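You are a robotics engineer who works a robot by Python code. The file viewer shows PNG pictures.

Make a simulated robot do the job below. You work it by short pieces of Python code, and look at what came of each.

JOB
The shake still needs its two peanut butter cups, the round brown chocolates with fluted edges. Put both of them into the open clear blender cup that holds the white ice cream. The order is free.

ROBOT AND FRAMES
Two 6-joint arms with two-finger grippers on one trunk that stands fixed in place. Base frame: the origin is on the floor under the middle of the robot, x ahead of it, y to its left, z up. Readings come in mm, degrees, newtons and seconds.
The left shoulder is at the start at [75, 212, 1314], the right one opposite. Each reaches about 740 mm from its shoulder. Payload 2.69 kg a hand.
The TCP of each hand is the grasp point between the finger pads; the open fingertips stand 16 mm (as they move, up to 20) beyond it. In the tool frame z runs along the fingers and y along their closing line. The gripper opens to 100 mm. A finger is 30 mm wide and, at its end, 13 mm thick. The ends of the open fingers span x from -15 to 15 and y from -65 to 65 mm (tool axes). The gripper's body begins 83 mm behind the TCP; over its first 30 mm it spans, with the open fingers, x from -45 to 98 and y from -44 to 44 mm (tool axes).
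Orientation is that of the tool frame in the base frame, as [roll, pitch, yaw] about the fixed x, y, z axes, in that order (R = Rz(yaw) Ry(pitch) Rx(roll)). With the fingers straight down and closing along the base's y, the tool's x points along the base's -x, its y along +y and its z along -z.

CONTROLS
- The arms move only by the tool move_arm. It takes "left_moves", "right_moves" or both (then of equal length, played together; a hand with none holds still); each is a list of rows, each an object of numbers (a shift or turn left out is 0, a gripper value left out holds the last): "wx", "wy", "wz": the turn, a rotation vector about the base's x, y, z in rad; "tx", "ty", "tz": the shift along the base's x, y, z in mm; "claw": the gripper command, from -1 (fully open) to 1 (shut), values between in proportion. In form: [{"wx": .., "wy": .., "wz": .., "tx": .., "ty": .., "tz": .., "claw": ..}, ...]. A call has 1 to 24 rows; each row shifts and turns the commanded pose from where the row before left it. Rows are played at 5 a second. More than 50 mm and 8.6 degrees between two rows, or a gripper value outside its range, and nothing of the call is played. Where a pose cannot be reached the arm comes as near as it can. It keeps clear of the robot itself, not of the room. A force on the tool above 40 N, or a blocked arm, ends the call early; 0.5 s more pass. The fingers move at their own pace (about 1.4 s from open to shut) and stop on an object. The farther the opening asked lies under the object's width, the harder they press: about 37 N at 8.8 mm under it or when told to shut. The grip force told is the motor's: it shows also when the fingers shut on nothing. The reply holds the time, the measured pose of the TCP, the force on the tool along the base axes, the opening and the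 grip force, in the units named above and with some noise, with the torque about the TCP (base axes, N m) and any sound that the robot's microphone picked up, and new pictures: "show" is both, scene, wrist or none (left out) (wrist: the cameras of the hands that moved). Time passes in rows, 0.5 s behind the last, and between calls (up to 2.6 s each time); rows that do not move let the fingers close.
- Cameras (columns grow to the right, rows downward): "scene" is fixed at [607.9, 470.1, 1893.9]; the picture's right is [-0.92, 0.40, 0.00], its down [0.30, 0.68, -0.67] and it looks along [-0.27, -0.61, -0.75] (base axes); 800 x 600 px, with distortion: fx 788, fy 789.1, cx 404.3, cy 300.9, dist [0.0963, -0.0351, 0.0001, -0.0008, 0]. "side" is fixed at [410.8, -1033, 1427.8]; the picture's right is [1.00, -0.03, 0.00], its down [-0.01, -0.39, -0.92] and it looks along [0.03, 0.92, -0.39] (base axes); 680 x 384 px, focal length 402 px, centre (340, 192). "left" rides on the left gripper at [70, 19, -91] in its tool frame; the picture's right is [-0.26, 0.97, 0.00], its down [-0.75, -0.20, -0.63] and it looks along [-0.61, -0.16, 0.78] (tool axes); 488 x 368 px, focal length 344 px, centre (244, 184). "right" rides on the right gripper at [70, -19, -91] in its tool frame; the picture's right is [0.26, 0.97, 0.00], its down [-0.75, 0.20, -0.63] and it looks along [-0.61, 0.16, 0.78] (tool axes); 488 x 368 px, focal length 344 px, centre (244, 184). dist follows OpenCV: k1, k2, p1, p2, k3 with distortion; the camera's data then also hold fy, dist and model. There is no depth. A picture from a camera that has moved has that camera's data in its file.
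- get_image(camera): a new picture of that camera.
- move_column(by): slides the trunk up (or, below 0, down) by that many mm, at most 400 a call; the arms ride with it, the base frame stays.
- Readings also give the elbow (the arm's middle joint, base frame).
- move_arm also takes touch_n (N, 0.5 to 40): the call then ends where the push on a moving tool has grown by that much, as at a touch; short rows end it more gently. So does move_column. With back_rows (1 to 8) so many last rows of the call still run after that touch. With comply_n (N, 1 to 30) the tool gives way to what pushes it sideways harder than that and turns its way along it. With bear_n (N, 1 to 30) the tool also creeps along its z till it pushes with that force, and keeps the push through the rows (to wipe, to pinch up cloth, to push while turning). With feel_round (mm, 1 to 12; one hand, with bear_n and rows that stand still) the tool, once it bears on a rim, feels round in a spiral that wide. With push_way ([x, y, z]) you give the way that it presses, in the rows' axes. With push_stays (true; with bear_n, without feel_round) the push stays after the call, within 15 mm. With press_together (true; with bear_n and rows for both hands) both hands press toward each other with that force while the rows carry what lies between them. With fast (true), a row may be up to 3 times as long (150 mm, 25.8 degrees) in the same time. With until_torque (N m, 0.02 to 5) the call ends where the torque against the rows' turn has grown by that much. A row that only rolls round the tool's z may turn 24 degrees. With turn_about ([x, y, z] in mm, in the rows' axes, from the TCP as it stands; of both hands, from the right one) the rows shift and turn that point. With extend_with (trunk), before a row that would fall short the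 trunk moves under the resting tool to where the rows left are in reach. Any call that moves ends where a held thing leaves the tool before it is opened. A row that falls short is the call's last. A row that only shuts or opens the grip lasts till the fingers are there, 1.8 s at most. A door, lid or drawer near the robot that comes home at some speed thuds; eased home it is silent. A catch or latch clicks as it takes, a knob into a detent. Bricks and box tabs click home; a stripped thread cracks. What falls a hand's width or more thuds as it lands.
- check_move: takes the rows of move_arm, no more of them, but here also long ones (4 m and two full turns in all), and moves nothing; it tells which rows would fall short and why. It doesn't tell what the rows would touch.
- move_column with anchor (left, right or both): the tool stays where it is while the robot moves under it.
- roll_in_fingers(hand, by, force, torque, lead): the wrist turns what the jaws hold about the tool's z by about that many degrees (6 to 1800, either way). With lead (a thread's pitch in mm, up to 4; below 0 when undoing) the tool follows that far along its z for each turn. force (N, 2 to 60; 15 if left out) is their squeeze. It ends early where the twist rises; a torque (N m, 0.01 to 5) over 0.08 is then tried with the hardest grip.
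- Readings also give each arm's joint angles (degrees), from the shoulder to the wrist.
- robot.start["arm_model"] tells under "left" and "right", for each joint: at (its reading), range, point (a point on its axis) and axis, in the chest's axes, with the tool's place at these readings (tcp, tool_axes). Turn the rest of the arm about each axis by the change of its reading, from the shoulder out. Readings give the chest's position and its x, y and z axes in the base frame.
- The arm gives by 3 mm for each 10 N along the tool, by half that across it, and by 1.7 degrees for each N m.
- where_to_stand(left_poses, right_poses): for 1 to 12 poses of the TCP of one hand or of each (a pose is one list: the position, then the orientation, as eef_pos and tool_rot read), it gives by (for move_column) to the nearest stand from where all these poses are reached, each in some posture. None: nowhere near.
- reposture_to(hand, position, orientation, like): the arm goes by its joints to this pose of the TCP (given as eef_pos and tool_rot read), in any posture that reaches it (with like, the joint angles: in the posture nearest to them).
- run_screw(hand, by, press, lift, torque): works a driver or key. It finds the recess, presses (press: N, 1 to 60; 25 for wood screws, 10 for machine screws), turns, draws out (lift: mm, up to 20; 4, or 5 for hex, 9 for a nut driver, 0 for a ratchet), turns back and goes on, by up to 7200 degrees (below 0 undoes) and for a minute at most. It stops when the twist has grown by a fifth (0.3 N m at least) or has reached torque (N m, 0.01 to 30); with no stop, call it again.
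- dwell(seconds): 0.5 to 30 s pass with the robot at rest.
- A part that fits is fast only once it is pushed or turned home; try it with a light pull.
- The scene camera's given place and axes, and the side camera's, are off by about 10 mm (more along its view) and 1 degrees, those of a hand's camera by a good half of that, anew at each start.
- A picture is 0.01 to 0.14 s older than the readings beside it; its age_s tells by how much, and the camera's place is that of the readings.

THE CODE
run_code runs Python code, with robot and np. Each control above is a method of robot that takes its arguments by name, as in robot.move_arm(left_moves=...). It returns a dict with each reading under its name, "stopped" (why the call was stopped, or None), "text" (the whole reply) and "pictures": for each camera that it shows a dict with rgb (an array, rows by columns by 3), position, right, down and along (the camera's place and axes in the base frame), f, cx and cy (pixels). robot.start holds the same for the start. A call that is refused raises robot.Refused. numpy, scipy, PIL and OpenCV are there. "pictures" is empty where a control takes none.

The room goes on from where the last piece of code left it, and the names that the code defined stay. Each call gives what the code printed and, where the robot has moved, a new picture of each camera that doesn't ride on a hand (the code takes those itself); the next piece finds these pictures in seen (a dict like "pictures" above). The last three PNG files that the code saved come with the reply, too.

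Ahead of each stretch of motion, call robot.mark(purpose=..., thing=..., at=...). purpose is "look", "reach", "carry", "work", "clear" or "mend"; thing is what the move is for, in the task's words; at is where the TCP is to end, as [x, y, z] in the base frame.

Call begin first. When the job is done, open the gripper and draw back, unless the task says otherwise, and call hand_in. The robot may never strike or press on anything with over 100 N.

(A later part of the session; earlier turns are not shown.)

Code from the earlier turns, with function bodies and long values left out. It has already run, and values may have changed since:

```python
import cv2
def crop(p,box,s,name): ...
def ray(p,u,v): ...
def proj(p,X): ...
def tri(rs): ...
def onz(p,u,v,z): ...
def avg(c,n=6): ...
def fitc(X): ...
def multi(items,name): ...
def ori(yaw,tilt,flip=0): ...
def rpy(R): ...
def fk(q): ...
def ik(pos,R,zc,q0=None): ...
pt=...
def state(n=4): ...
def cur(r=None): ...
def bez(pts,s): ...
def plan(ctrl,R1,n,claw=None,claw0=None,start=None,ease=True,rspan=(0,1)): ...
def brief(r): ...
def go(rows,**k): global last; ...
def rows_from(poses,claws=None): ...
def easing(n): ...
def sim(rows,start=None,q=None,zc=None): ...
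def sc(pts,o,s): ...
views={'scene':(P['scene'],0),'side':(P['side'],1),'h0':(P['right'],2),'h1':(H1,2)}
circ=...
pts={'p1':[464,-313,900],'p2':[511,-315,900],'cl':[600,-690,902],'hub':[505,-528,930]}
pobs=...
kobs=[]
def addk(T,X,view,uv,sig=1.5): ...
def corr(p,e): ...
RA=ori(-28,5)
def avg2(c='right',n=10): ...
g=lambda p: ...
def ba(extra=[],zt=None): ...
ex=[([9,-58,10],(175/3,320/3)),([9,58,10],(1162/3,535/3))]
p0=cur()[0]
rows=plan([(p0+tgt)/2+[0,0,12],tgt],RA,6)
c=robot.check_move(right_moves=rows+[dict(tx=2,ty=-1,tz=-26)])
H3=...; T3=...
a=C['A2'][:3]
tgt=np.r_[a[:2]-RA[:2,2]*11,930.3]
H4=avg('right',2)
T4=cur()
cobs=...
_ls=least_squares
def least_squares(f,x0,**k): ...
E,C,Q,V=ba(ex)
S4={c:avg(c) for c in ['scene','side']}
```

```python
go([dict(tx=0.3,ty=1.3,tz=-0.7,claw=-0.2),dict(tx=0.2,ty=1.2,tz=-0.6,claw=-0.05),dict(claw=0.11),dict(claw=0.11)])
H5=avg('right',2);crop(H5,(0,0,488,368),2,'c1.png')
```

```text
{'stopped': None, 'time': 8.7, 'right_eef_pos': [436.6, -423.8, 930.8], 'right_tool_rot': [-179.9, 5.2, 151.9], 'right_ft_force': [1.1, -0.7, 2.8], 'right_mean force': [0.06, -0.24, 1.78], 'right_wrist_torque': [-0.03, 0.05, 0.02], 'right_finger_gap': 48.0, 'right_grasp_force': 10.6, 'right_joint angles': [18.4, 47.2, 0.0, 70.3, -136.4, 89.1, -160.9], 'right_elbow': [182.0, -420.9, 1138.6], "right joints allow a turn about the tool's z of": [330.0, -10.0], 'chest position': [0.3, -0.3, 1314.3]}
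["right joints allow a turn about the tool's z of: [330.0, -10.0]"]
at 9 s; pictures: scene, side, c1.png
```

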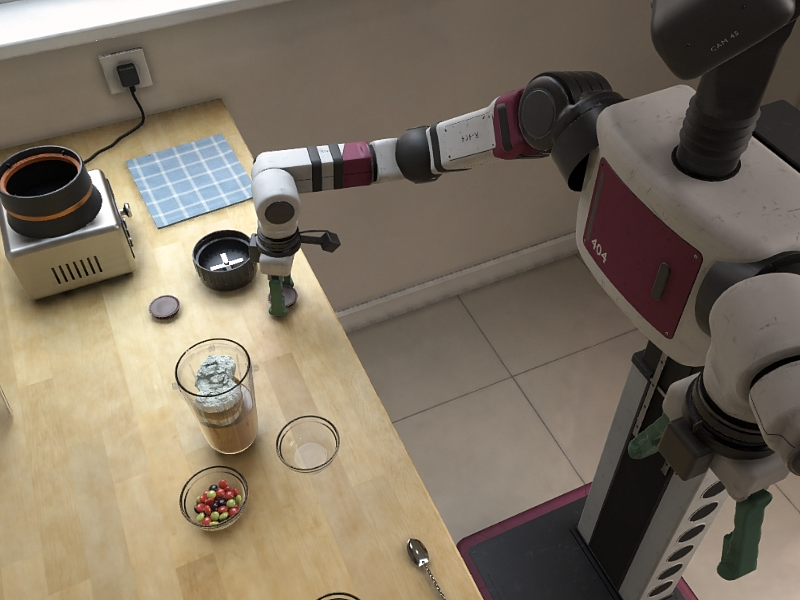

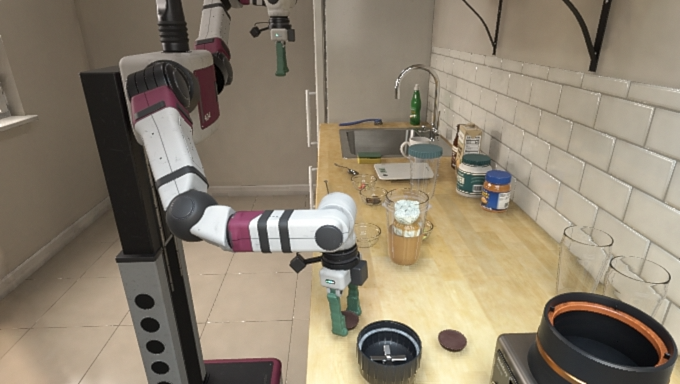

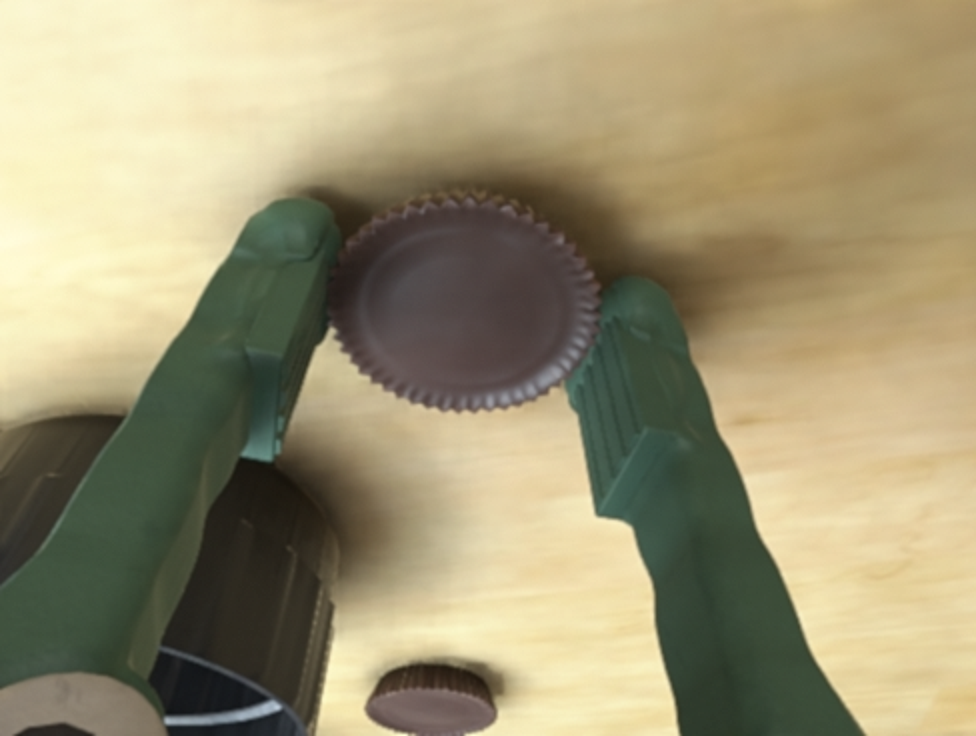

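```python
sil={'scene':sc([(280,470),(295,390),(335,315),(390,245),(470,238),(560,245),(605,315),(600,370),(580,435),(640,480),(650,570),(600,640),(500,690),(390,705),(320,670),(280,610),(295,560),(320,530)],(160,325),8),
'side':sc([(245,300),(280,258),(335,243),(400,255),(470,255),(495,280),(492,330),(500,380),(470,440),(400,495),(330,490),(270,460),(243,410)],(370,175),10),
'h0':sc([(145,600),(170,530),(230,480),(300,472),(350,510),(450,525),(520,560),(550,620),(535,720),(480,760),(420,790),(380,765),(355,722),(300,715),(270,728),(195,695),(165,655)],(200,175),8)}
def projN(p,X):
    d=X-p['position'];z=d@p['along'];x=d@p['right']/z;y=d@p['down']/z
    if 'dist' in p:
        k1,k2,p1,p2,k3=p['dist']; r2=x*x+y*y; s=1+k1*r2+k2*r2*r2
        x,y=x*s+2*p1*x*y+p2*(r2+2*x*x), y*s+p1*(r2+2*y*y)+2*p2*x*y
    return np.c_[p['cx']+p['f']*x,p['cy']+p.get('fy',p['f'])*y]
rc=C['rim'][:3]
gx=np.arange(-40,41,5);gz=np.arange(-70,5,1)
G=np.stack(np.meshgrid(gx,gx,gz,indexing='ij'),-1).reshape(-1,3)
ok=np.ones(len(G),bool)
for k,poly in sil.items():
    m=np.zeros((2400,3200),np.uint8);cv2.fillPoly(m,[(np.array(poly)*4).astype(np.int32)],1)
    uv=(projN(V[k],G+rc)*4).astype(int);ok&=m[uv[:,1],uv[:,0]]>0
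Hh=np.where(ok,G[:,2],-99).reshape(len(gx),len(gx),-1).max(2)
np.set_printoptions(linewidth=200)
print('y',gx)
for x,row in zip(gx,Hh):print('%4d'%x,row)
p0=cur()[0]
for yaw,tilt in [(-15,25),(-15,15)]:
    RC=ori(yaw,tilt)
    rows=plan([p0+[0,0,130],[480,-290,1150],[560,-197,1135]],RC,16,rspan=(0.1,0.9))
    sim(rows);print(robot.check_move(right_moves=rows+[dict(tx=10,ty=-3,tz=-50)])['text'])
```

```text
y [-40 -35 -30 -25 -20 -15 -10  -5   0   5  10  15  20  25  30  35  40]
 -40 [-99 -99 -99 -99 -99 -99 -99 -99 -99 -99 -99 -99 -99 -99 -99 -99 -99]
 -35 [-99 -99 -99 -99 -99 -99 -99 -99 -99 -99 -99 -99 -99 -99 -99 -99 -99]
 -30 [-99 -99 -99 -38 -35 -99 -99 -99 -99 -99 -99 -99 -99 -99 -99 -99 -99]
 -25 [-99 -31 -25 -20 -14  -8 -11 -15 -18 -99 -41 -43 -99 -99 -99 -99 -99]
 -20 [-33 -27 -22 -16 -10  -5  -6  -8 -11 -15 -18 -24 -25 -29 -32 -99 -99]
 -15 [-30 -24 -18 -12  -7  -2  -5  -7 -10 -12 -14 -17 -19 -22 -25 -29 -99]
 -10 [-28 -22 -16 -10  -4  -1  -3  -6  -8 -11 -13 -15 -18 -21 -23 -26 -99]
  -5 [-26 -20 -14  -8  -4  -5  -7  -8  -8 -11 -12 -14 -17 -19 -22 -24 -34]
   0 [-25 -18 -12 -10  -8  -7 -11 -11 -11 -11 -13 -16 -17 -19 -22 -23 -28]
   5 [-32 -24 -17 -14 -12 -11 -15 -16 -16 -13 -14 -16 -19 -20 -22 -25 -27]
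  10 [-39 -29 -23 -18 -17 -15 -18 -19 -19 -16 -16 -18 -19 -22 -24 -25 -28]
  15 [-99 -36 -30 -23 -21 -19 -21 -23 -24 -23 -16 -18 -20 -22 -25 -27 -29]
  20 [-99 -99 -37 -31 -25 -24 -24 -27 -27 -27 -20 -18 -20 -23 -25 -27 -31]
  25 [-99 -99 -99 -99 -38 -32 -27 -31 -32 -32 -27 -21 -20 -23 -25 -28 -33]
  30 [-99 -99 -99 -99 -99 -99 -99 -99 -46 -40 -33 -27 -23 -23 -26 -30 -99]
  35 [-99 -99 -99 -99 -99 -99 -99 -99 -99 -99 -47 -99 -99 -99 -99 -99 -99]
  40 [-99 -99 -99 -99 -99 -99 -99 -99 -99 -99 -99 -99 -99 -99 -99 -99 -99]
[ 437. -424.  940.] [ 0.08 -0.04 -1.  ] [  18.7   47.8    0.    71.8 -135.9   90.6 -159.9] 0.0 [ 181. -419. 1143.] 9 0.0
[ 437. -422.  955.] [ 0.08 -0.04 -1.  ] [  19.2   49.1    0.    73.9 -134.7   92.8 -158.6] 0.0 [ 182. -423. 1149.] 15 0.0
[ 438. -419.  974.] [ 0.09 -0.05 -1.  ] [  19.8   50.6    0.    76.9 -133.3   95.4 -156.8] 0.0 [ 184. -427. 1155.] 20 0.5
[ 441. -412.  997.] [ 0.11 -0.05 -0.99] [  20.3   52.3    0.    81.3 -131.8   97.5 -154.7] 0.0 [ 184. -432. 1162.] 23 1.9
[ 445. -401. 1020.] [ 0.14 -0.06 -0.99] [  21.5   53.4    0.    85.8 -130.7  100.  -152.3] 0.0 [ 188. -435. 1169.] 26 2.1
[ 451. -386. 1044.] [ 0.18 -0.07 -0.98] [  23.7   53.7    0.    90.1 -130.4  103.  -149.9] 0.0 [ 196. -434. 1175.] 29 2.3
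[ 458. -367. 1067.] [ 0.21 -0.08 -0.97] [  26.7   52.7    0.    93.9 -131.1  106.5 -147.7] 0.0 [ 208. -429. 1178.] 31 2.5
[ 468. -345. 1087.] [ 0.25 -0.09 -0.97] [  30.4   50.3    0.    97.  -133.2  110.4 -146.2] 0.0 [ 225. -419. 1178.] 32 2.5
[ 480. -321. 1104.] [ 0.28 -0.09 -0.96] [  34.3   46.7    0.    99.2 -136.6  114.1 -145.6] 0.0 [ 244. -403. 1176.] 32 2.5
[ 493. -296. 1118.] [ 0.32 -0.1  -0.94] [  37.    43.2    0.   100.1 -139.8  115.  -146.2] 7.1 [ 259. -387. 1174.] 31 2.5
[ 507. -272. 1127.] [ 0.35 -0.1  -0.93] [  39.5   39.1    0.    99.9 -143.9  115.  -147.6] 14.2 [ 273. -369. 1170.] 29 2.3
[ 520. -250. 1133.] [ 0.38 -0.11 -0.92] [  41.9   34.5    0.    98.9 -149.1  115.  -149.7] 17.3 [ 286. -348. 1166.] 27 2.1
[ 534. -231. 1136.] [ 0.4  -0.11 -0.91] [  44.1   30.     0.    97.6 -154.5  115.  -151.8] 16.6 [ 298. -325. 1164.] 24 1.9
[ 545. -215. 1137.] [ 0.41 -0.11 -0.91] [  46.2   26.2    0.    95.3 -159.   115.  -153.1] 15.0 [ 308. -306. 1164.] 19 0.5
[ 554. -204. 1136.] [ 0.41 -0.11 -0.91] [  48.    23.4    0.    93.  -162.2  115.  -153.9] 12.3 [ 315. -291. 1166.] 15 0.0
[ 560. -197. 1135.] [ 0.41 -0.11 -0.91] [  49.    21.9    0.    91.7 -164.   115.  -154.2] 9.8 [ 319. -282. 1168.] 9 0.0
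right hand would fall short: row 10, 11, 12, 13, 14, 15, 16, 17 (row 10: joint 5 at its end (1 is at the shoulder); short by 12.0 mm and 1.0 degrees; another posture of the arm reaches the last pose; with extend_with the robot looks for a place from which the rows are in reach)
[ 437. -424.  940.] [ 0.08 -0.04 -1.  ] [  18.7   47.8    0.    71.8 -135.9   90.6 -159.9] 0.0 [ 181. -419. 1143.] 9 0.0
[ 437. -422.  955.] [ 0.08 -0.04 -1.  ] [  19.2   49.1    0.    73.9 -134.7   92.8 -158.6] 0.0 [ 182. -423. 1149.] 15 0.0
[ 438. -419.  974.] [ 0.08 -0.05 -1.  ] [  20.    50.6    0.    76.7 -133.3   95.5 -156.9] 0.0 [ 184. -427. 1156.] 20 0.3
[ 441. -412.  997.] [ 0.1  -0.05 -0.99] [  21.    52.     0.    80.2 -131.8   98.4 -155.3] 0.0 [ 187. -431. 1163.] 23 1.3
[ 445. -401. 1020.] [ 0.11 -0.05 -0.99] [  22.8   52.9    0.    83.8 -130.8  101.7 -153.4] 0.0 [ 193. -433. 1170.] 26 1.5
[ 451. -386. 1044.] [ 0.13 -0.05 -0.99] [  25.5   52.9    0.    87.1 -130.4  105.5 -151.5] 0.0 [ 204. -431. 1176.] 29 1.6
[ 458. -367. 1067.] [ 0.15 -0.06 -0.99] [  29.    51.6    0.    89.8 -131.1  109.7 -149.8] 0.0 [ 218. -424. 1179.] 31 1.7
[ 468. -345. 1087.] [ 0.16 -0.06 -0.98] [  33.1   49.1    0.    91.8 -132.9  114.  -148.6] 0.0 [ 237. -413. 1181.] 32 1.8
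[ 480. -321. 1104.] [ 0.18 -0.06 -0.98] [  36.    46.7    0.    92.6 -134.2  115.  -148.4] 10.1 [ 251. -402. 1182.] 32 1.8
[ 493. -296. 1118.] [ 0.2  -0.06 -0.98] [  38.8   43.6    0.    92.2 -136.4  115.  -149.1] 21.5 [ 265. -387. 1181.] 31 1.7
[ 507. -272. 1127.] [ 0.22 -0.07 -0.97] [  41.9   39.6    0.    90.4 -140.2  115.  -150.6] 29.4 [ 281. -368. 1180.] 29 1.6
[ 520. -250. 1133.] [ 0.23 -0.07 -0.97] [  45.3   35.     0.    87.6 -145.1  115.  -152.5] 32.9 [ 298. -346. 1181.] 27 1.5
[ 534. -231. 1136.] [ 0.25 -0.07 -0.97] [  48.6   30.7    0.    84.4 -150.   115.  -154.3] 32.0 [ 312. -323. 1183.] 24 1.3
[ 545. -215. 1137.] [ 0.25 -0.07 -0.97] [  51.6   27.1    0.    80.9 -154.3  115.  -155.2] 28.9 [ 324. -303. 1188.] 19 0.3
[ 554. -204. 1136.] [ 0.25 -0.07 -0.97] [  53.7   24.6    0.    78.1 -157.4  115.  -155.5] 24.7 [ 332. -289. 1193.] 15 0.0
[ 560. -197. 1135.] [ 0.25 -0.07 -0.97] [  55.    23.2    0.    76.6 -159.1  115.  -155.6] 21.3 [ 336. -280. 1196.] 9 0.0
right hand would fall short: row 9, 10, 11, 12, 13, 14, 15, 16, 17 (row 9: joint 5 at its end (1 is at the shoulder); short by 17.0 mm and 1.0 degrees; another posture of the arm reaches the last pose; with extend_with the robot looks for a place from which the rows are in reach)
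at 9 s; pictures: scene, side
```

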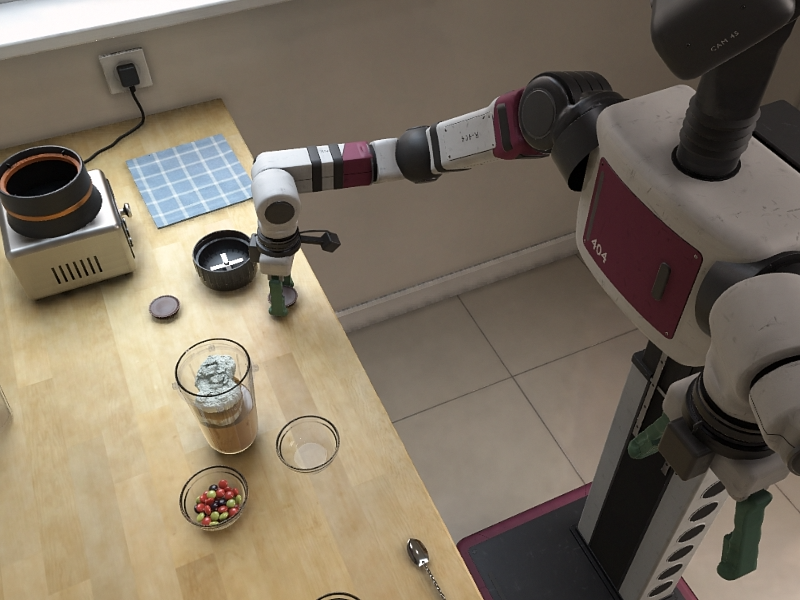

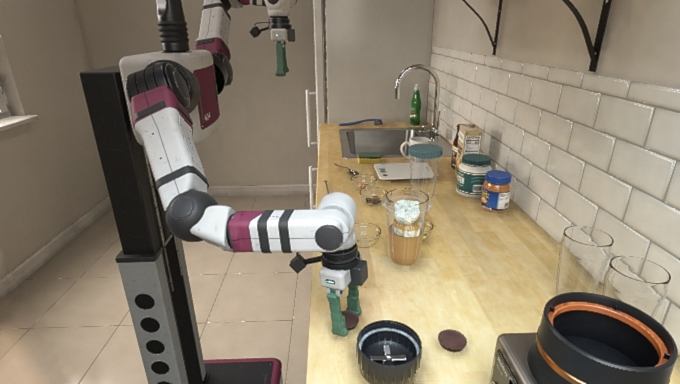

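```python
for pos in ([553,-202,1100],[545,-205,1122],[520,-250,1125],[490,-300,1105]):
  for y,t in [(-10,35),(-5,35),(-10,42),(-5,42),(0,42),(0,48)]:
    print(pos,y,t,*ik(np.array(pos),ori(y,t),1314.3,[40,30,0,95,-155,105,-155]))
RC=ori(-3,42)
rows=plan([p0+[0,0,130],[495,-290,1135],[548,-202,1122]],RC,16,rspan=(0.08,0.85))
sim(rows);print(robot.check_move(right_moves=rows+[dict(tx=10,ty=0,tz=-25)])['text'])
```

```text
[553, -202, 1100] -10 35 [  37.3   22.6    0.   103.9 -164.   105.8 -157.8] 10.0 [ 277. -299. 1124.]
[553, -202, 1100] -5 35 [  36.8   22.2    0.   103.8 -163.3  104.4 -161.8] 0.0 [ 275. -298. 1122.]
[553, -202, 1100] -10 42 [  33.    23.8    0.   108.9 -164.    99.8 -157.4] 19.5 [ 259. -309. 1112.]
[553, -202, 1100] -5 42 [  32.4   22.8    0.   108.8 -164.    98.1 -161.4] 5.9 [ 257. -305. 1108.]
[553, -202, 1100] 0 42 [  31.9   23.7    0.   108.1 -160.8   96.  -164.9] 0.0 [ 254. -310. 1109.]
[553, -202, 1100] 0 48 [  27.9   23.1    0.   111.7 -163.1   89.8 -164.9] 0.0 [ 237. -311. 1096.]
[545, -205, 1122] -10 35 [  39.3   23.2    0.   106.9 -164.   110.7 -156.7] 3.0 [ 285. -300. 1133.]
[545, -205, 1122] -5 35 [  38.8   24.5    0.   106.4 -160.4  108.6 -159.9] 0.0 [ 282. -307. 1133.]
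[545, -205, 1122] -10 42 [  35.1   24.5    0.   112.1 -164.   104.9 -156.1] 12.4 [ 267. -311. 1121.]
[545, -205, 1122] -5 42 [  34.4   23.8    0.   112.  -163.6  103.2 -159.9] 0.0 [ 265. -308. 1117.]
[545, -205, 1122] 0 42 [  33.9   26.4    0.   110.9 -157.9  100.2 -162.6] 0.0 [ 262. -320. 1121.]
[545, -205, 1122] 0 48 [  30.    25.9    0.   114.8 -160.3   94.4 -162.4] 0.0 [ 245. -322. 1108.]
[520, -250, 1125] -10 35 [  35.2   34.     0.   111.2 -153.1  109.5 -152.5] 0.0 [ 262. -352. 1142.]
[520, -250, 1125] -5 35 [  34.5   36.1    0.   110.3 -148.5  106.4 -155.8] 0.0 [ 258. -362. 1146.]
[520, -250, 1125] -10 42 [  31.    33.6    0.   116.8 -156.9  104.3 -151.9] 0.0 [ 245. -355. 1129.]
[520, -250, 1125] -5 42 [  30.2   36.3    0.   115.7 -151.4  100.4 -154.6] 0.0 [ 240. -367. 1133.]
[520, -250, 1125] 0 42 [  29.4   38.8    0.   114.2 -146.2   96.5 -157.8] 0.0 [ 234. -378. 1138.]
[520, -250, 1125] 0 48 [  25.4   39.2    0.   117.9 -148.7   90.2 -156.7] 0.0 [ 218. -382. 1129.]
[490, -300, 1105] -10 35 [  25.8   46.6    0.   113.8 -142.    99.9 -148.8] 0.0 [ 212. -410. 1154.]
[490, -300, 1105] -5 35 [  24.8   48.6    0.   112.5 -137.8   96.1 -152.9] 0.0 [ 206. -417. 1158.]
[490, -300, 1105] -10 42 [  21.4   47.2    0.   118.8 -145.8   93.7 -146.7] 0.0 [ 194. -415. 1146.]
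[490, -300, 1105] -5 42 [  20.2   49.8    0.   117.3 -140.9   88.8 -150.4] 0.0 [ 186. -424. 1153.]
[490, -300, 1105] 0 42 [  19.1   52.1    0.   115.5 -136.1   84.2 -155. ] 0.0 [ 179. -433. 1160.]
[490, -300, 1105] 0 48 [  14.9   53.1    0.   118.7 -139.3   76.9 -152.7] 0.0 [ 161. -438. 1156.]
[ 437. -424.  940.] [ 0.08 -0.04 -1.  ] [  18.7   47.8    0.    71.8 -136.    90.6 -159.9] 0.0 [ 181. -419. 1143.] 9 0.0
[ 437. -422.  955.] [ 0.08 -0.04 -1.  ] [  19.2   49.1    0.    73.8 -134.8   92.8 -158.7] 0.0 [ 182. -423. 1149.] 15 0.0
[ 439. -419.  974.] [ 0.11 -0.05 -0.99] [  18.9   50.9    0.    78.  -133.    94.  -157.1] 0.0 [ 180. -429. 1155.] 19 2.1
[ 442. -412.  995.] [ 0.16 -0.06 -0.98] [  18.3   53.     0.    83.5 -131.1   94.2 -155.3] 0.0 [ 175. -436. 1162.] 23 3.7
[ 447. -401. 1018.] [ 0.22 -0.07 -0.97] [  18.3   54.7    0.    89.1 -129.6   94.5 -153.4] 0.0 [ 174. -441. 1168.] 26 4.2
[ 453. -386. 1040.] [ 0.29 -0.07 -0.96] [  19.1   55.6    0.    94.5 -129.1   94.9 -151.4] 0.0 [ 176. -443. 1173.] 28 4.5
[ 462. -368. 1061.] [ 0.35 -0.08 -0.93] [  20.7   55.4    0.    99.5 -129.8   95.6 -149.9] 0.0 [ 182. -441. 1175.] 29 4.8
[ 472. -346. 1080.] [ 0.42 -0.08 -0.9 ] [  22.8   53.7    0.   104.  -131.8   96.8 -148.9] 0.0 [ 192. -435. 1173.] 30 4.9
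[ 484. -322. 1095.] [ 0.49 -0.07 -0.87] [  25.2   50.7    0.   107.7 -135.1   98.2 -149. ] 0.0 [ 205. -424. 1167.] 30 4.9
[ 496. -298. 1107.] [ 0.55 -0.06 -0.83] [  27.4   46.7    0.   110.7 -139.4   99.4 -150.2] 0.0 [ 218. -409. 1158.] 30 4.8
[ 508. -274. 1116.] [ 0.6  -0.05 -0.8 ] [  29.    42.1    0.   112.8 -144.2  100.  -152.4] 0.0 [ 230. -391. 1147.] 28 4.5
[ 519. -253. 1121.] [ 0.65 -0.04 -0.76] [  30.    37.4    0.   114.1 -149.1   99.6 -155.3] 0.0 [ 238. -371. 1136.] 25 4.2
[ 529. -234. 1123.] [ 0.67 -0.04 -0.74] [  31.4   32.7    0.   113.9 -153.7  100.3 -157.8] 0.0 [ 248. -350. 1127.] 21 1.7
[ 538. -219. 1123.] [ 0.67 -0.04 -0.74] [  33.1   28.6    0.   112.7 -157.5  101.5 -159.4] 0.0 [ 257. -331. 1123.] 17 0.0
[ 544. -208. 1123.] [ 0.67 -0.04 -0.74] [  34.1   25.7    0.   111.7 -160.4  101.9 -160.6] 0.0 [ 263. -317. 1120.] 13 0.0
[ 548. -202. 1122.] [ 0.67 -0.04 -0.74] [  34.7   24.     0.   110.9 -162.1  101.9 -161.3] 0.0 [ 266. -309. 1118.] 8 0.0
every row is in reach
at 9 s; pictures: scene, side
```

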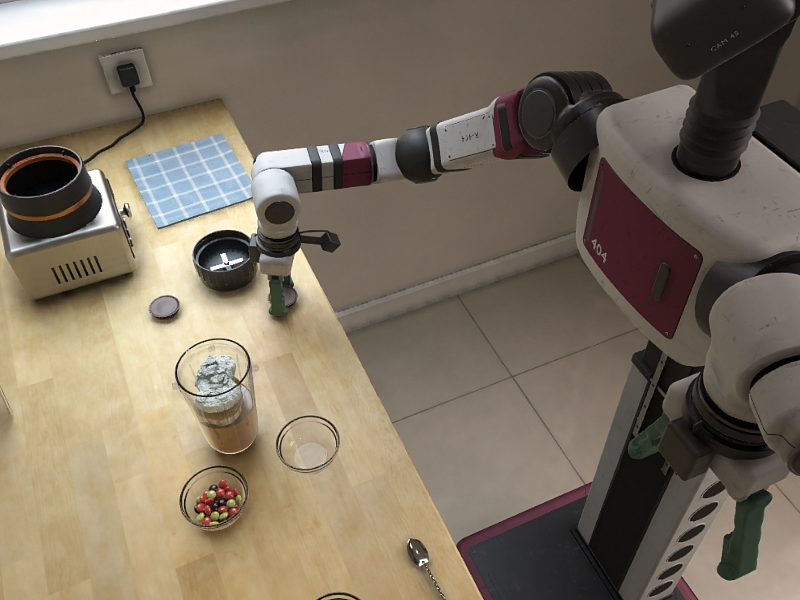

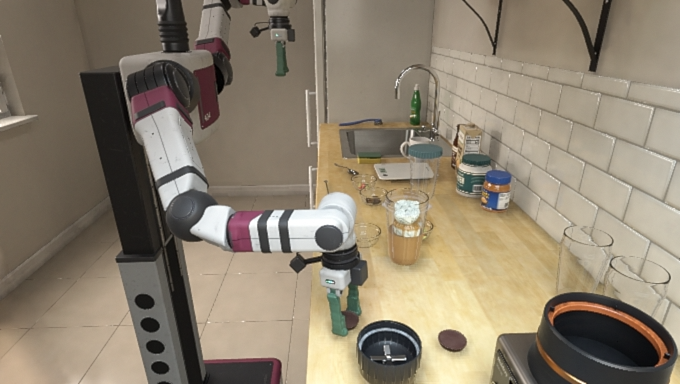

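```python
RC=ori(-1.5,42)
rows=plan([p0+[0,0,130],[495,-290,1135],[548,-202,1122]],RC,16,rspan=(0.08,0.85))
c=robot.check_move(right_moves=rows+[dict(tx=12,ty=2,tz=-25)]);print(c['text'])
if 'short' not in c['text']:
    robot.mark(purpose='carry',thing='first peanut butter cup into the blender cup',at=[560,-202,1098])
    go(rows)
    H6=avg('right');T6=cur();crop(H6,(0,0,488,368),3,'c1.png')
    S6={c:avg(c) for c in ['scene','side']}
    multi([(S6['side'],(355,140,445,250),8),(S6['scene'],(165,300,275,425),7)],'c2.png')
```

```text
every row is in reach
{'stopped': None, 'time': 12.4, 'right_eef_pos': [547.7, -202.6, 1120.4], 'right_tool_rot': [179.8, 41.7, 178.8], 'right_ft_force': [0.4, 1.1, -0.8], 'right_wrist_torque': [-0.01, 0.02, -0.04], 'right_finger_gap': 48.0, 'right_grasp_force': 10.3, 'right_joint angles': [34.6, 25.3, 0.0, 110.4, -159.4, 101.0, -162.1], 'right_elbow': [266.4, -315.0, 1120.7], "right joints allow a turn about the tool's z of": [330.0, -10.0], 'chest position': [0.7, -0.4, 1314.3]}
["right joints allow a turn about the tool's z of: [330.0, -10.0]"]
at 12 s; pictures: scene, side, c1.png, c2.png
```

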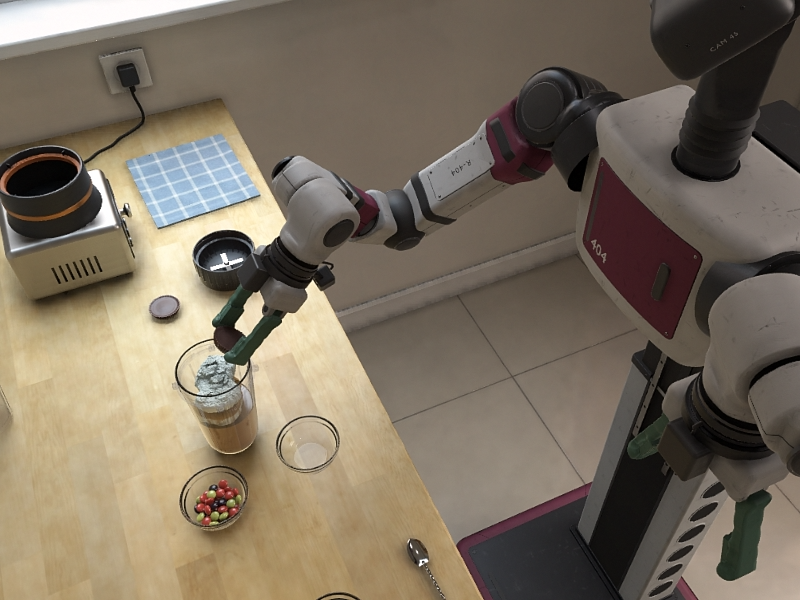

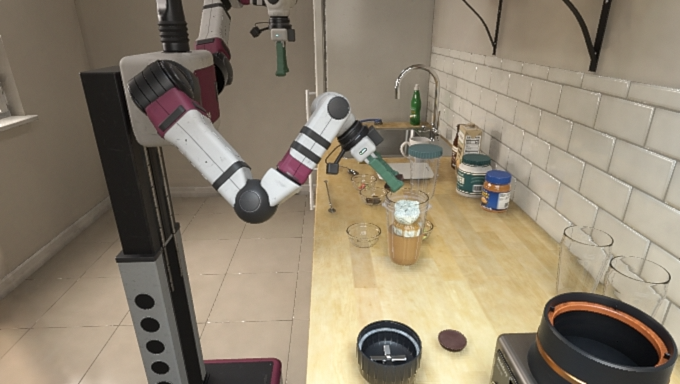

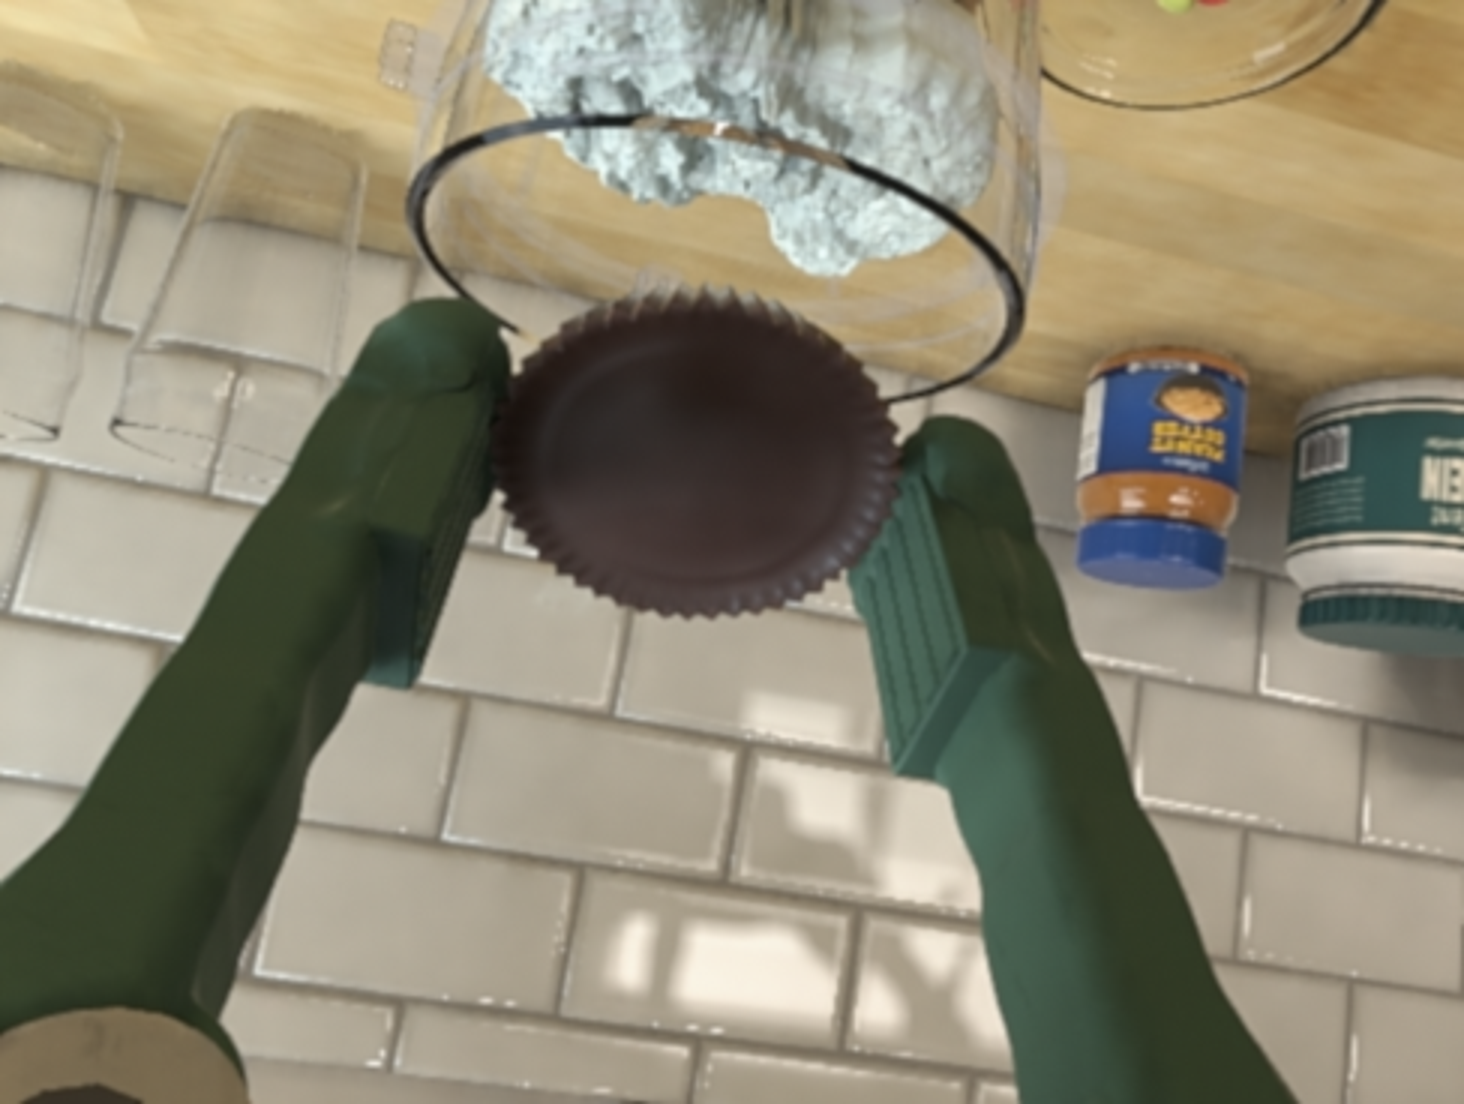

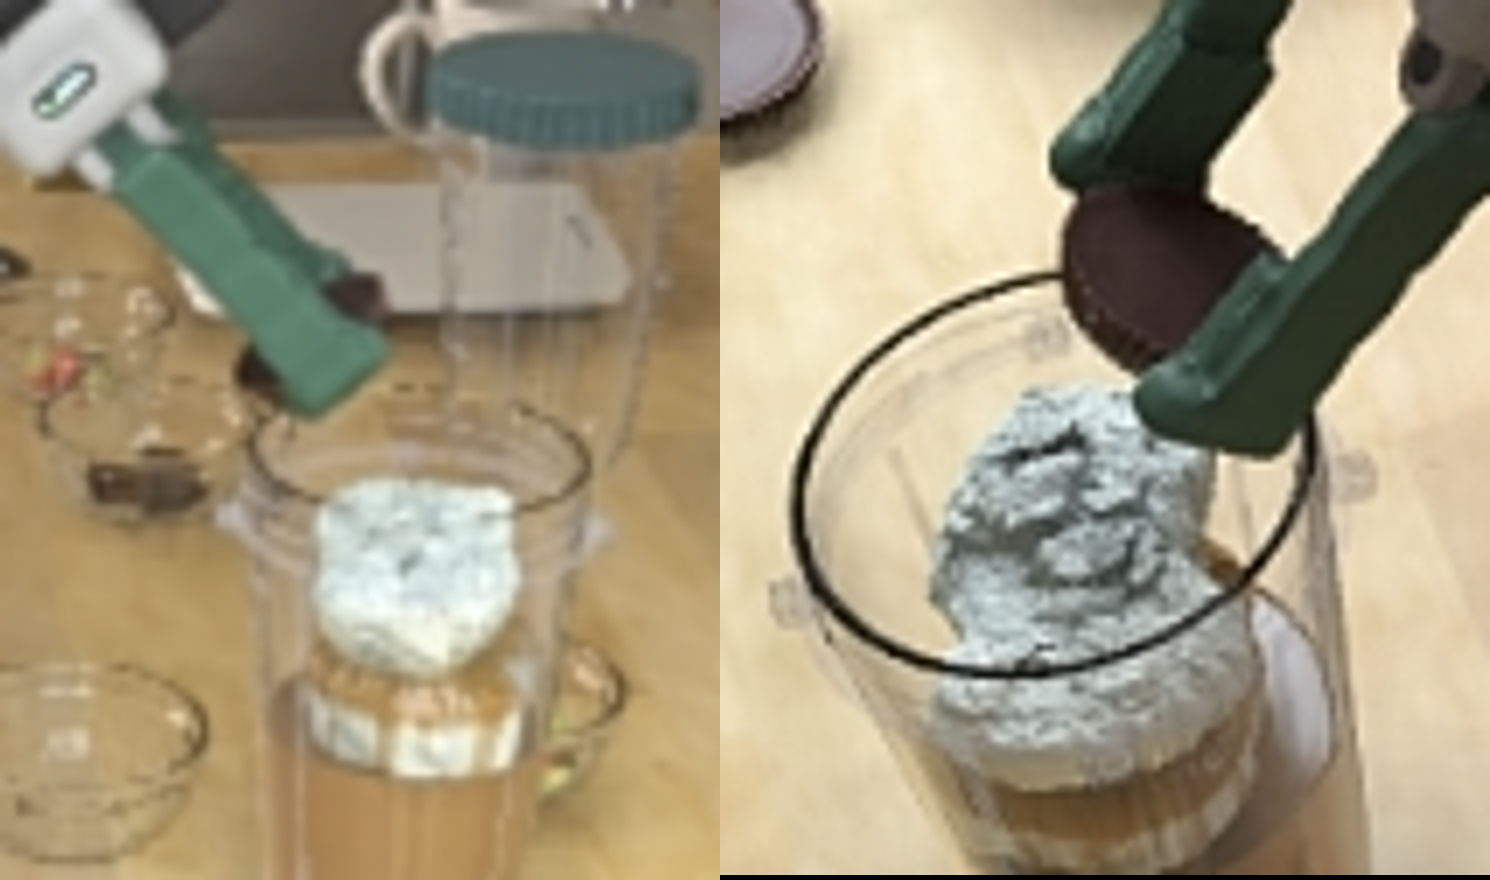

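```python
views['h6']=(H6,2)
cobs+=[('rim','h6',sc([(413,205),(445,157),(520,128),(600,120),(720,130),(850,166),(950,217),(1005,272),(1017,310),(990,358),(930,389),(450,280),(510,326)],(0,0),3))]
E,C,Q,V=ba(ex,zt=910)
rc=C['rim'][:3]
print('peak2',tri([ray(V['h0'],200+420/8,175+788/8),ray(V['h6'],830/3,277/3)])[0]-rc)
print('peak1',tri([ray(V['h0'],200+272/8,175+727/8),ray(V['h6'],670/3,205/3)])[0]-rc)
print('notch',tri([ray(V['h0'],200+357/8,175+722/8),ray(V['h6'],765/3,207/3)])[0]-rc)
sil['h6']=sc([(490,-300),(485,70),(530,115),(600,180),(640,203),(680,206),(710,193),(765,207),(775,250),(830,277),(860,260),(920,250),(975,200),(1000,130),(985,20),(985,-300)],(0,0),3)
ok=np.ones(len(G),bool)
for k,poly in sil.items():
    m=np.zeros((3200,4000),np.uint8);cv2.fillPoly(m,[(np.array(poly)*4+600).astype(np.int32)],1)
    uv=(projN(V[k],G+rc)*4+600).astype(int);ok&=m[uv[:,1],uv[:,0]]>0
Hh=np.where(ok,G[:,2],-99).reshape(len(gx),len(gx),-1).max(2)
print('   y',gx)
for x,row in zip(gx,Hh):print('%4d'%x,row)
```

```text
rms 0.61
[[  1.82  -0.14 -21.47   0.18   0.01   0.68]
 [ -1.48  -6.5   -4.94   0.22  -0.09   0.57]
 [  5.54  -0.8   -2.14  -0.02  -0.04   0.19]]
h0 [ 0.1 -0.1 -0.5] [ 0.09 -0.02  0.01]
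h1 [-0.1 -0.2  0.3] [ 0.02  0.02 -0.02]
h2 [0.3 0.5 0.1] [-0.08 -0.01  0.01]
h3 [ 0.1  0.1 -0.2] [-0.    0.03 -0.  ]
h4 [ 0.2 -0.3  0.2] [-0.01  0.02 -0.01]
h6 [-0.7 -0.6 -0.7] [ 0.01 -0.05  0.03]
A [ 391.3 -471.2  919.7   25. ] [0.8 0.8 0.8 0.1]
B [ 621.9 -484.7  919.7   25.1] [1.3 1.1 0.8 0.1]
rim [ 587.1 -200.8 1074.4   47.1] [1.2 1.  0.8 0.3]
lid [ 501.3 -529.3  960.2   51.7] [1.  0.9 0.8 0.2]
bowl [ 496.5 -120.   945.3   45. ] [1.3 1.1 1.2 0.3]
A2 [ 436.5 -423.3  919.7   25. ] [0.9 0.8 0.8 0.2]
p1 [ 460.5 -310.9  909.9]
p2 [ 508.3 -312.7  909.8]
cl [ 588.8 -686.8  913.9]
hub [ 501.2 -530.3  930.7]
peak2 [ 35.84060734  24.7246357  -25.83820181]
peak1 [ 28.64060734  -9.4753643  -29.33820181]
notch [ 25.64060734   8.2246357  -31.83820181]
   y [-40 -35 -30 -25 -20 -15 -10  -5   0   5  10  15  20  25  30  35  40]
 -40 [-99 -99 -99 -99 -99 -99 -99 -99 -99 -99 -99 -99 -99 -99 -99 -99 -99]
 -35 [-99 -99 -99 -99 -99 -99 -99 -99 -99 -99 -99 -99 -99 -99 -99 -99 -99]
 -30 [-99 -99 -99 -37 -34 -30 -99 -99 -99 -99 -99 -99 -99 -99 -99 -99 -99]
 -25 [-99 -30 -25 -19 -13  -8 -10 -14 -18 -99 -41 -35 -99 -99 -99 -99 -99]
 -20 [-33 -27 -21 -16 -10  -4  -6  -8 -11 -14 -18 -24 -24 -29 -32 -99 -99]
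 -15 [-30 -24 -18 -12  -7  -6  -6  -9 -10 -12 -14 -17 -19 -22 -25 -28 -99]
 -10 [-28 -22 -16 -13 -10  -8  -9 -12 -12 -11 -13 -16 -18 -21 -23 -26 -99]
  -5 [-25 -22 -19 -15 -13 -11 -12 -14 -15 -15 -12 -14 -17 -19 -22 -24 -35]
   0 [-28 -24 -21 -18 -15 -14 -14 -17 -18 -18 -14 -16 -17 -19 -22 -23 -30]
   5 [-31 -27 -23 -20 -18 -16 -17 -19 -21 -21 -15 -17 -19 -20 -22 -25 -28]
  10 [-37 -29 -26 -23 -20 -19 -19 -22 -23 -23 -16 -18 -19 -22 -24 -25 -28]
  15 [-99 -36 -30 -25 -23 -21 -22 -24 -26 -26 -20 -18 -20 -22 -25 -27 -29]
  20 [-99 -99 -38 -32 -26 -24 -25 -28 -29 -29 -24 -20 -20 -23 -25 -27 -31]
  25 [-99 -99 -99 -99 -38 -31 -27 -31 -32 -32 -28 -23 -21 -23 -26 -28 -33]
  30 [-99 -99 -99 -99 -99 -99 -99 -99 -46 -40 -33 -27 -24 -24 -28 -30 -99]
  35 [-99 -99 -99 -99 -99 -99 -99 -99 -99 -99 -47 -99 -99 -99 -99 -99 -99]
  40 [-99 -99 -99 -99 -99 -99 -99 -99 -99 -99 -99 -99 -99 -99 -99 -99 -99]
at 12 s; pictures: none, as the robot has not moved
```

```python
rows=plan([[559,-200.5,1116],[562.5,-200,1097.5]],None,6)
c=robot.check_move(right_moves=rows);print(c['text'])
if 'short' not in c['text']:
    r=go(rows,touch_n=3)
    H7=avg('right',2);crop(H7,(0,0,488,368),2,'c1.png')
    if r['stopped'] is None and np.linalg.norm(cur()[0]-[562.5,-200,1097.5])<3.5:
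        robot.mark(purpose='clear',thing='first peanut butter cup',at=[562.5,-200,1097.5])
        go([dict(claw=-0.16)])
        H8=avg('right',3);crop(H8,(0,0,488,368),3,'c2.png')
    S8={c:avg(c) for c in ['scene','side']}
    multi([(S8['side'],(355,150,445,260),8),(S8['scene'],(165,310,275,435),7)],'c3.png')
```

```text
every row is in reach
{'stopped': None, 'time': 14.2, 'right_eef_pos': [562.1, -199.4, 1098.6], 'right_tool_rot': [179.7, 41.7, 178.7], 'right_ft_force': [-0.1, 0.7, 0.8], 'right_wrist_torque': [0.03, -0.02, 0.03], 'right_finger_gap': 48.0, 'right_grasp_force': 10.8, 'right_joint angles': [33.3, 22.4, 0.0, 105.7, -162.5, 95.6, -164.8], 'right_elbow': [262.4, -303.7, 1107.5], "right joints allow a turn about the tool's z of": [330.0, 0.0], 'chest position': [0.6, -0.5, 1314.3]}
["right joints allow a turn about the tool's z of: [330.0, 0.0]"]
{'stopped': None, 'time': 14.9, 'right_eef_pos': [562.2, -199.2, 1098.5], 'right_tool_rot': [-179.6, 41.5, 179.2], 'right_ft_force': [-0.3, 0.1, 0.0], 'right_mean force': [0.21, 0.29, -0.08], 'right_wrist_torque': [0.0, 0.01, 0.0], 'right_finger_gap': 58.1, 'right_grasp_force': 0.2, 'right_joint angles': [33.5, 22.2, 0.0, 105.6, -163.1, 96.0, -165.1], 'right_elbow': [262.7, -300.9, 1110.6], "right joints allow a turn about the tool's z of": [330.0, 0.0], 'chest position': [0.6, -0.5, 1314.3]}
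["right joints allow a turn about the tool's z of: [330.0, 0.0]"]
at 15 s; pictures: scene, side, c1.png, c2.png, c3.png
```

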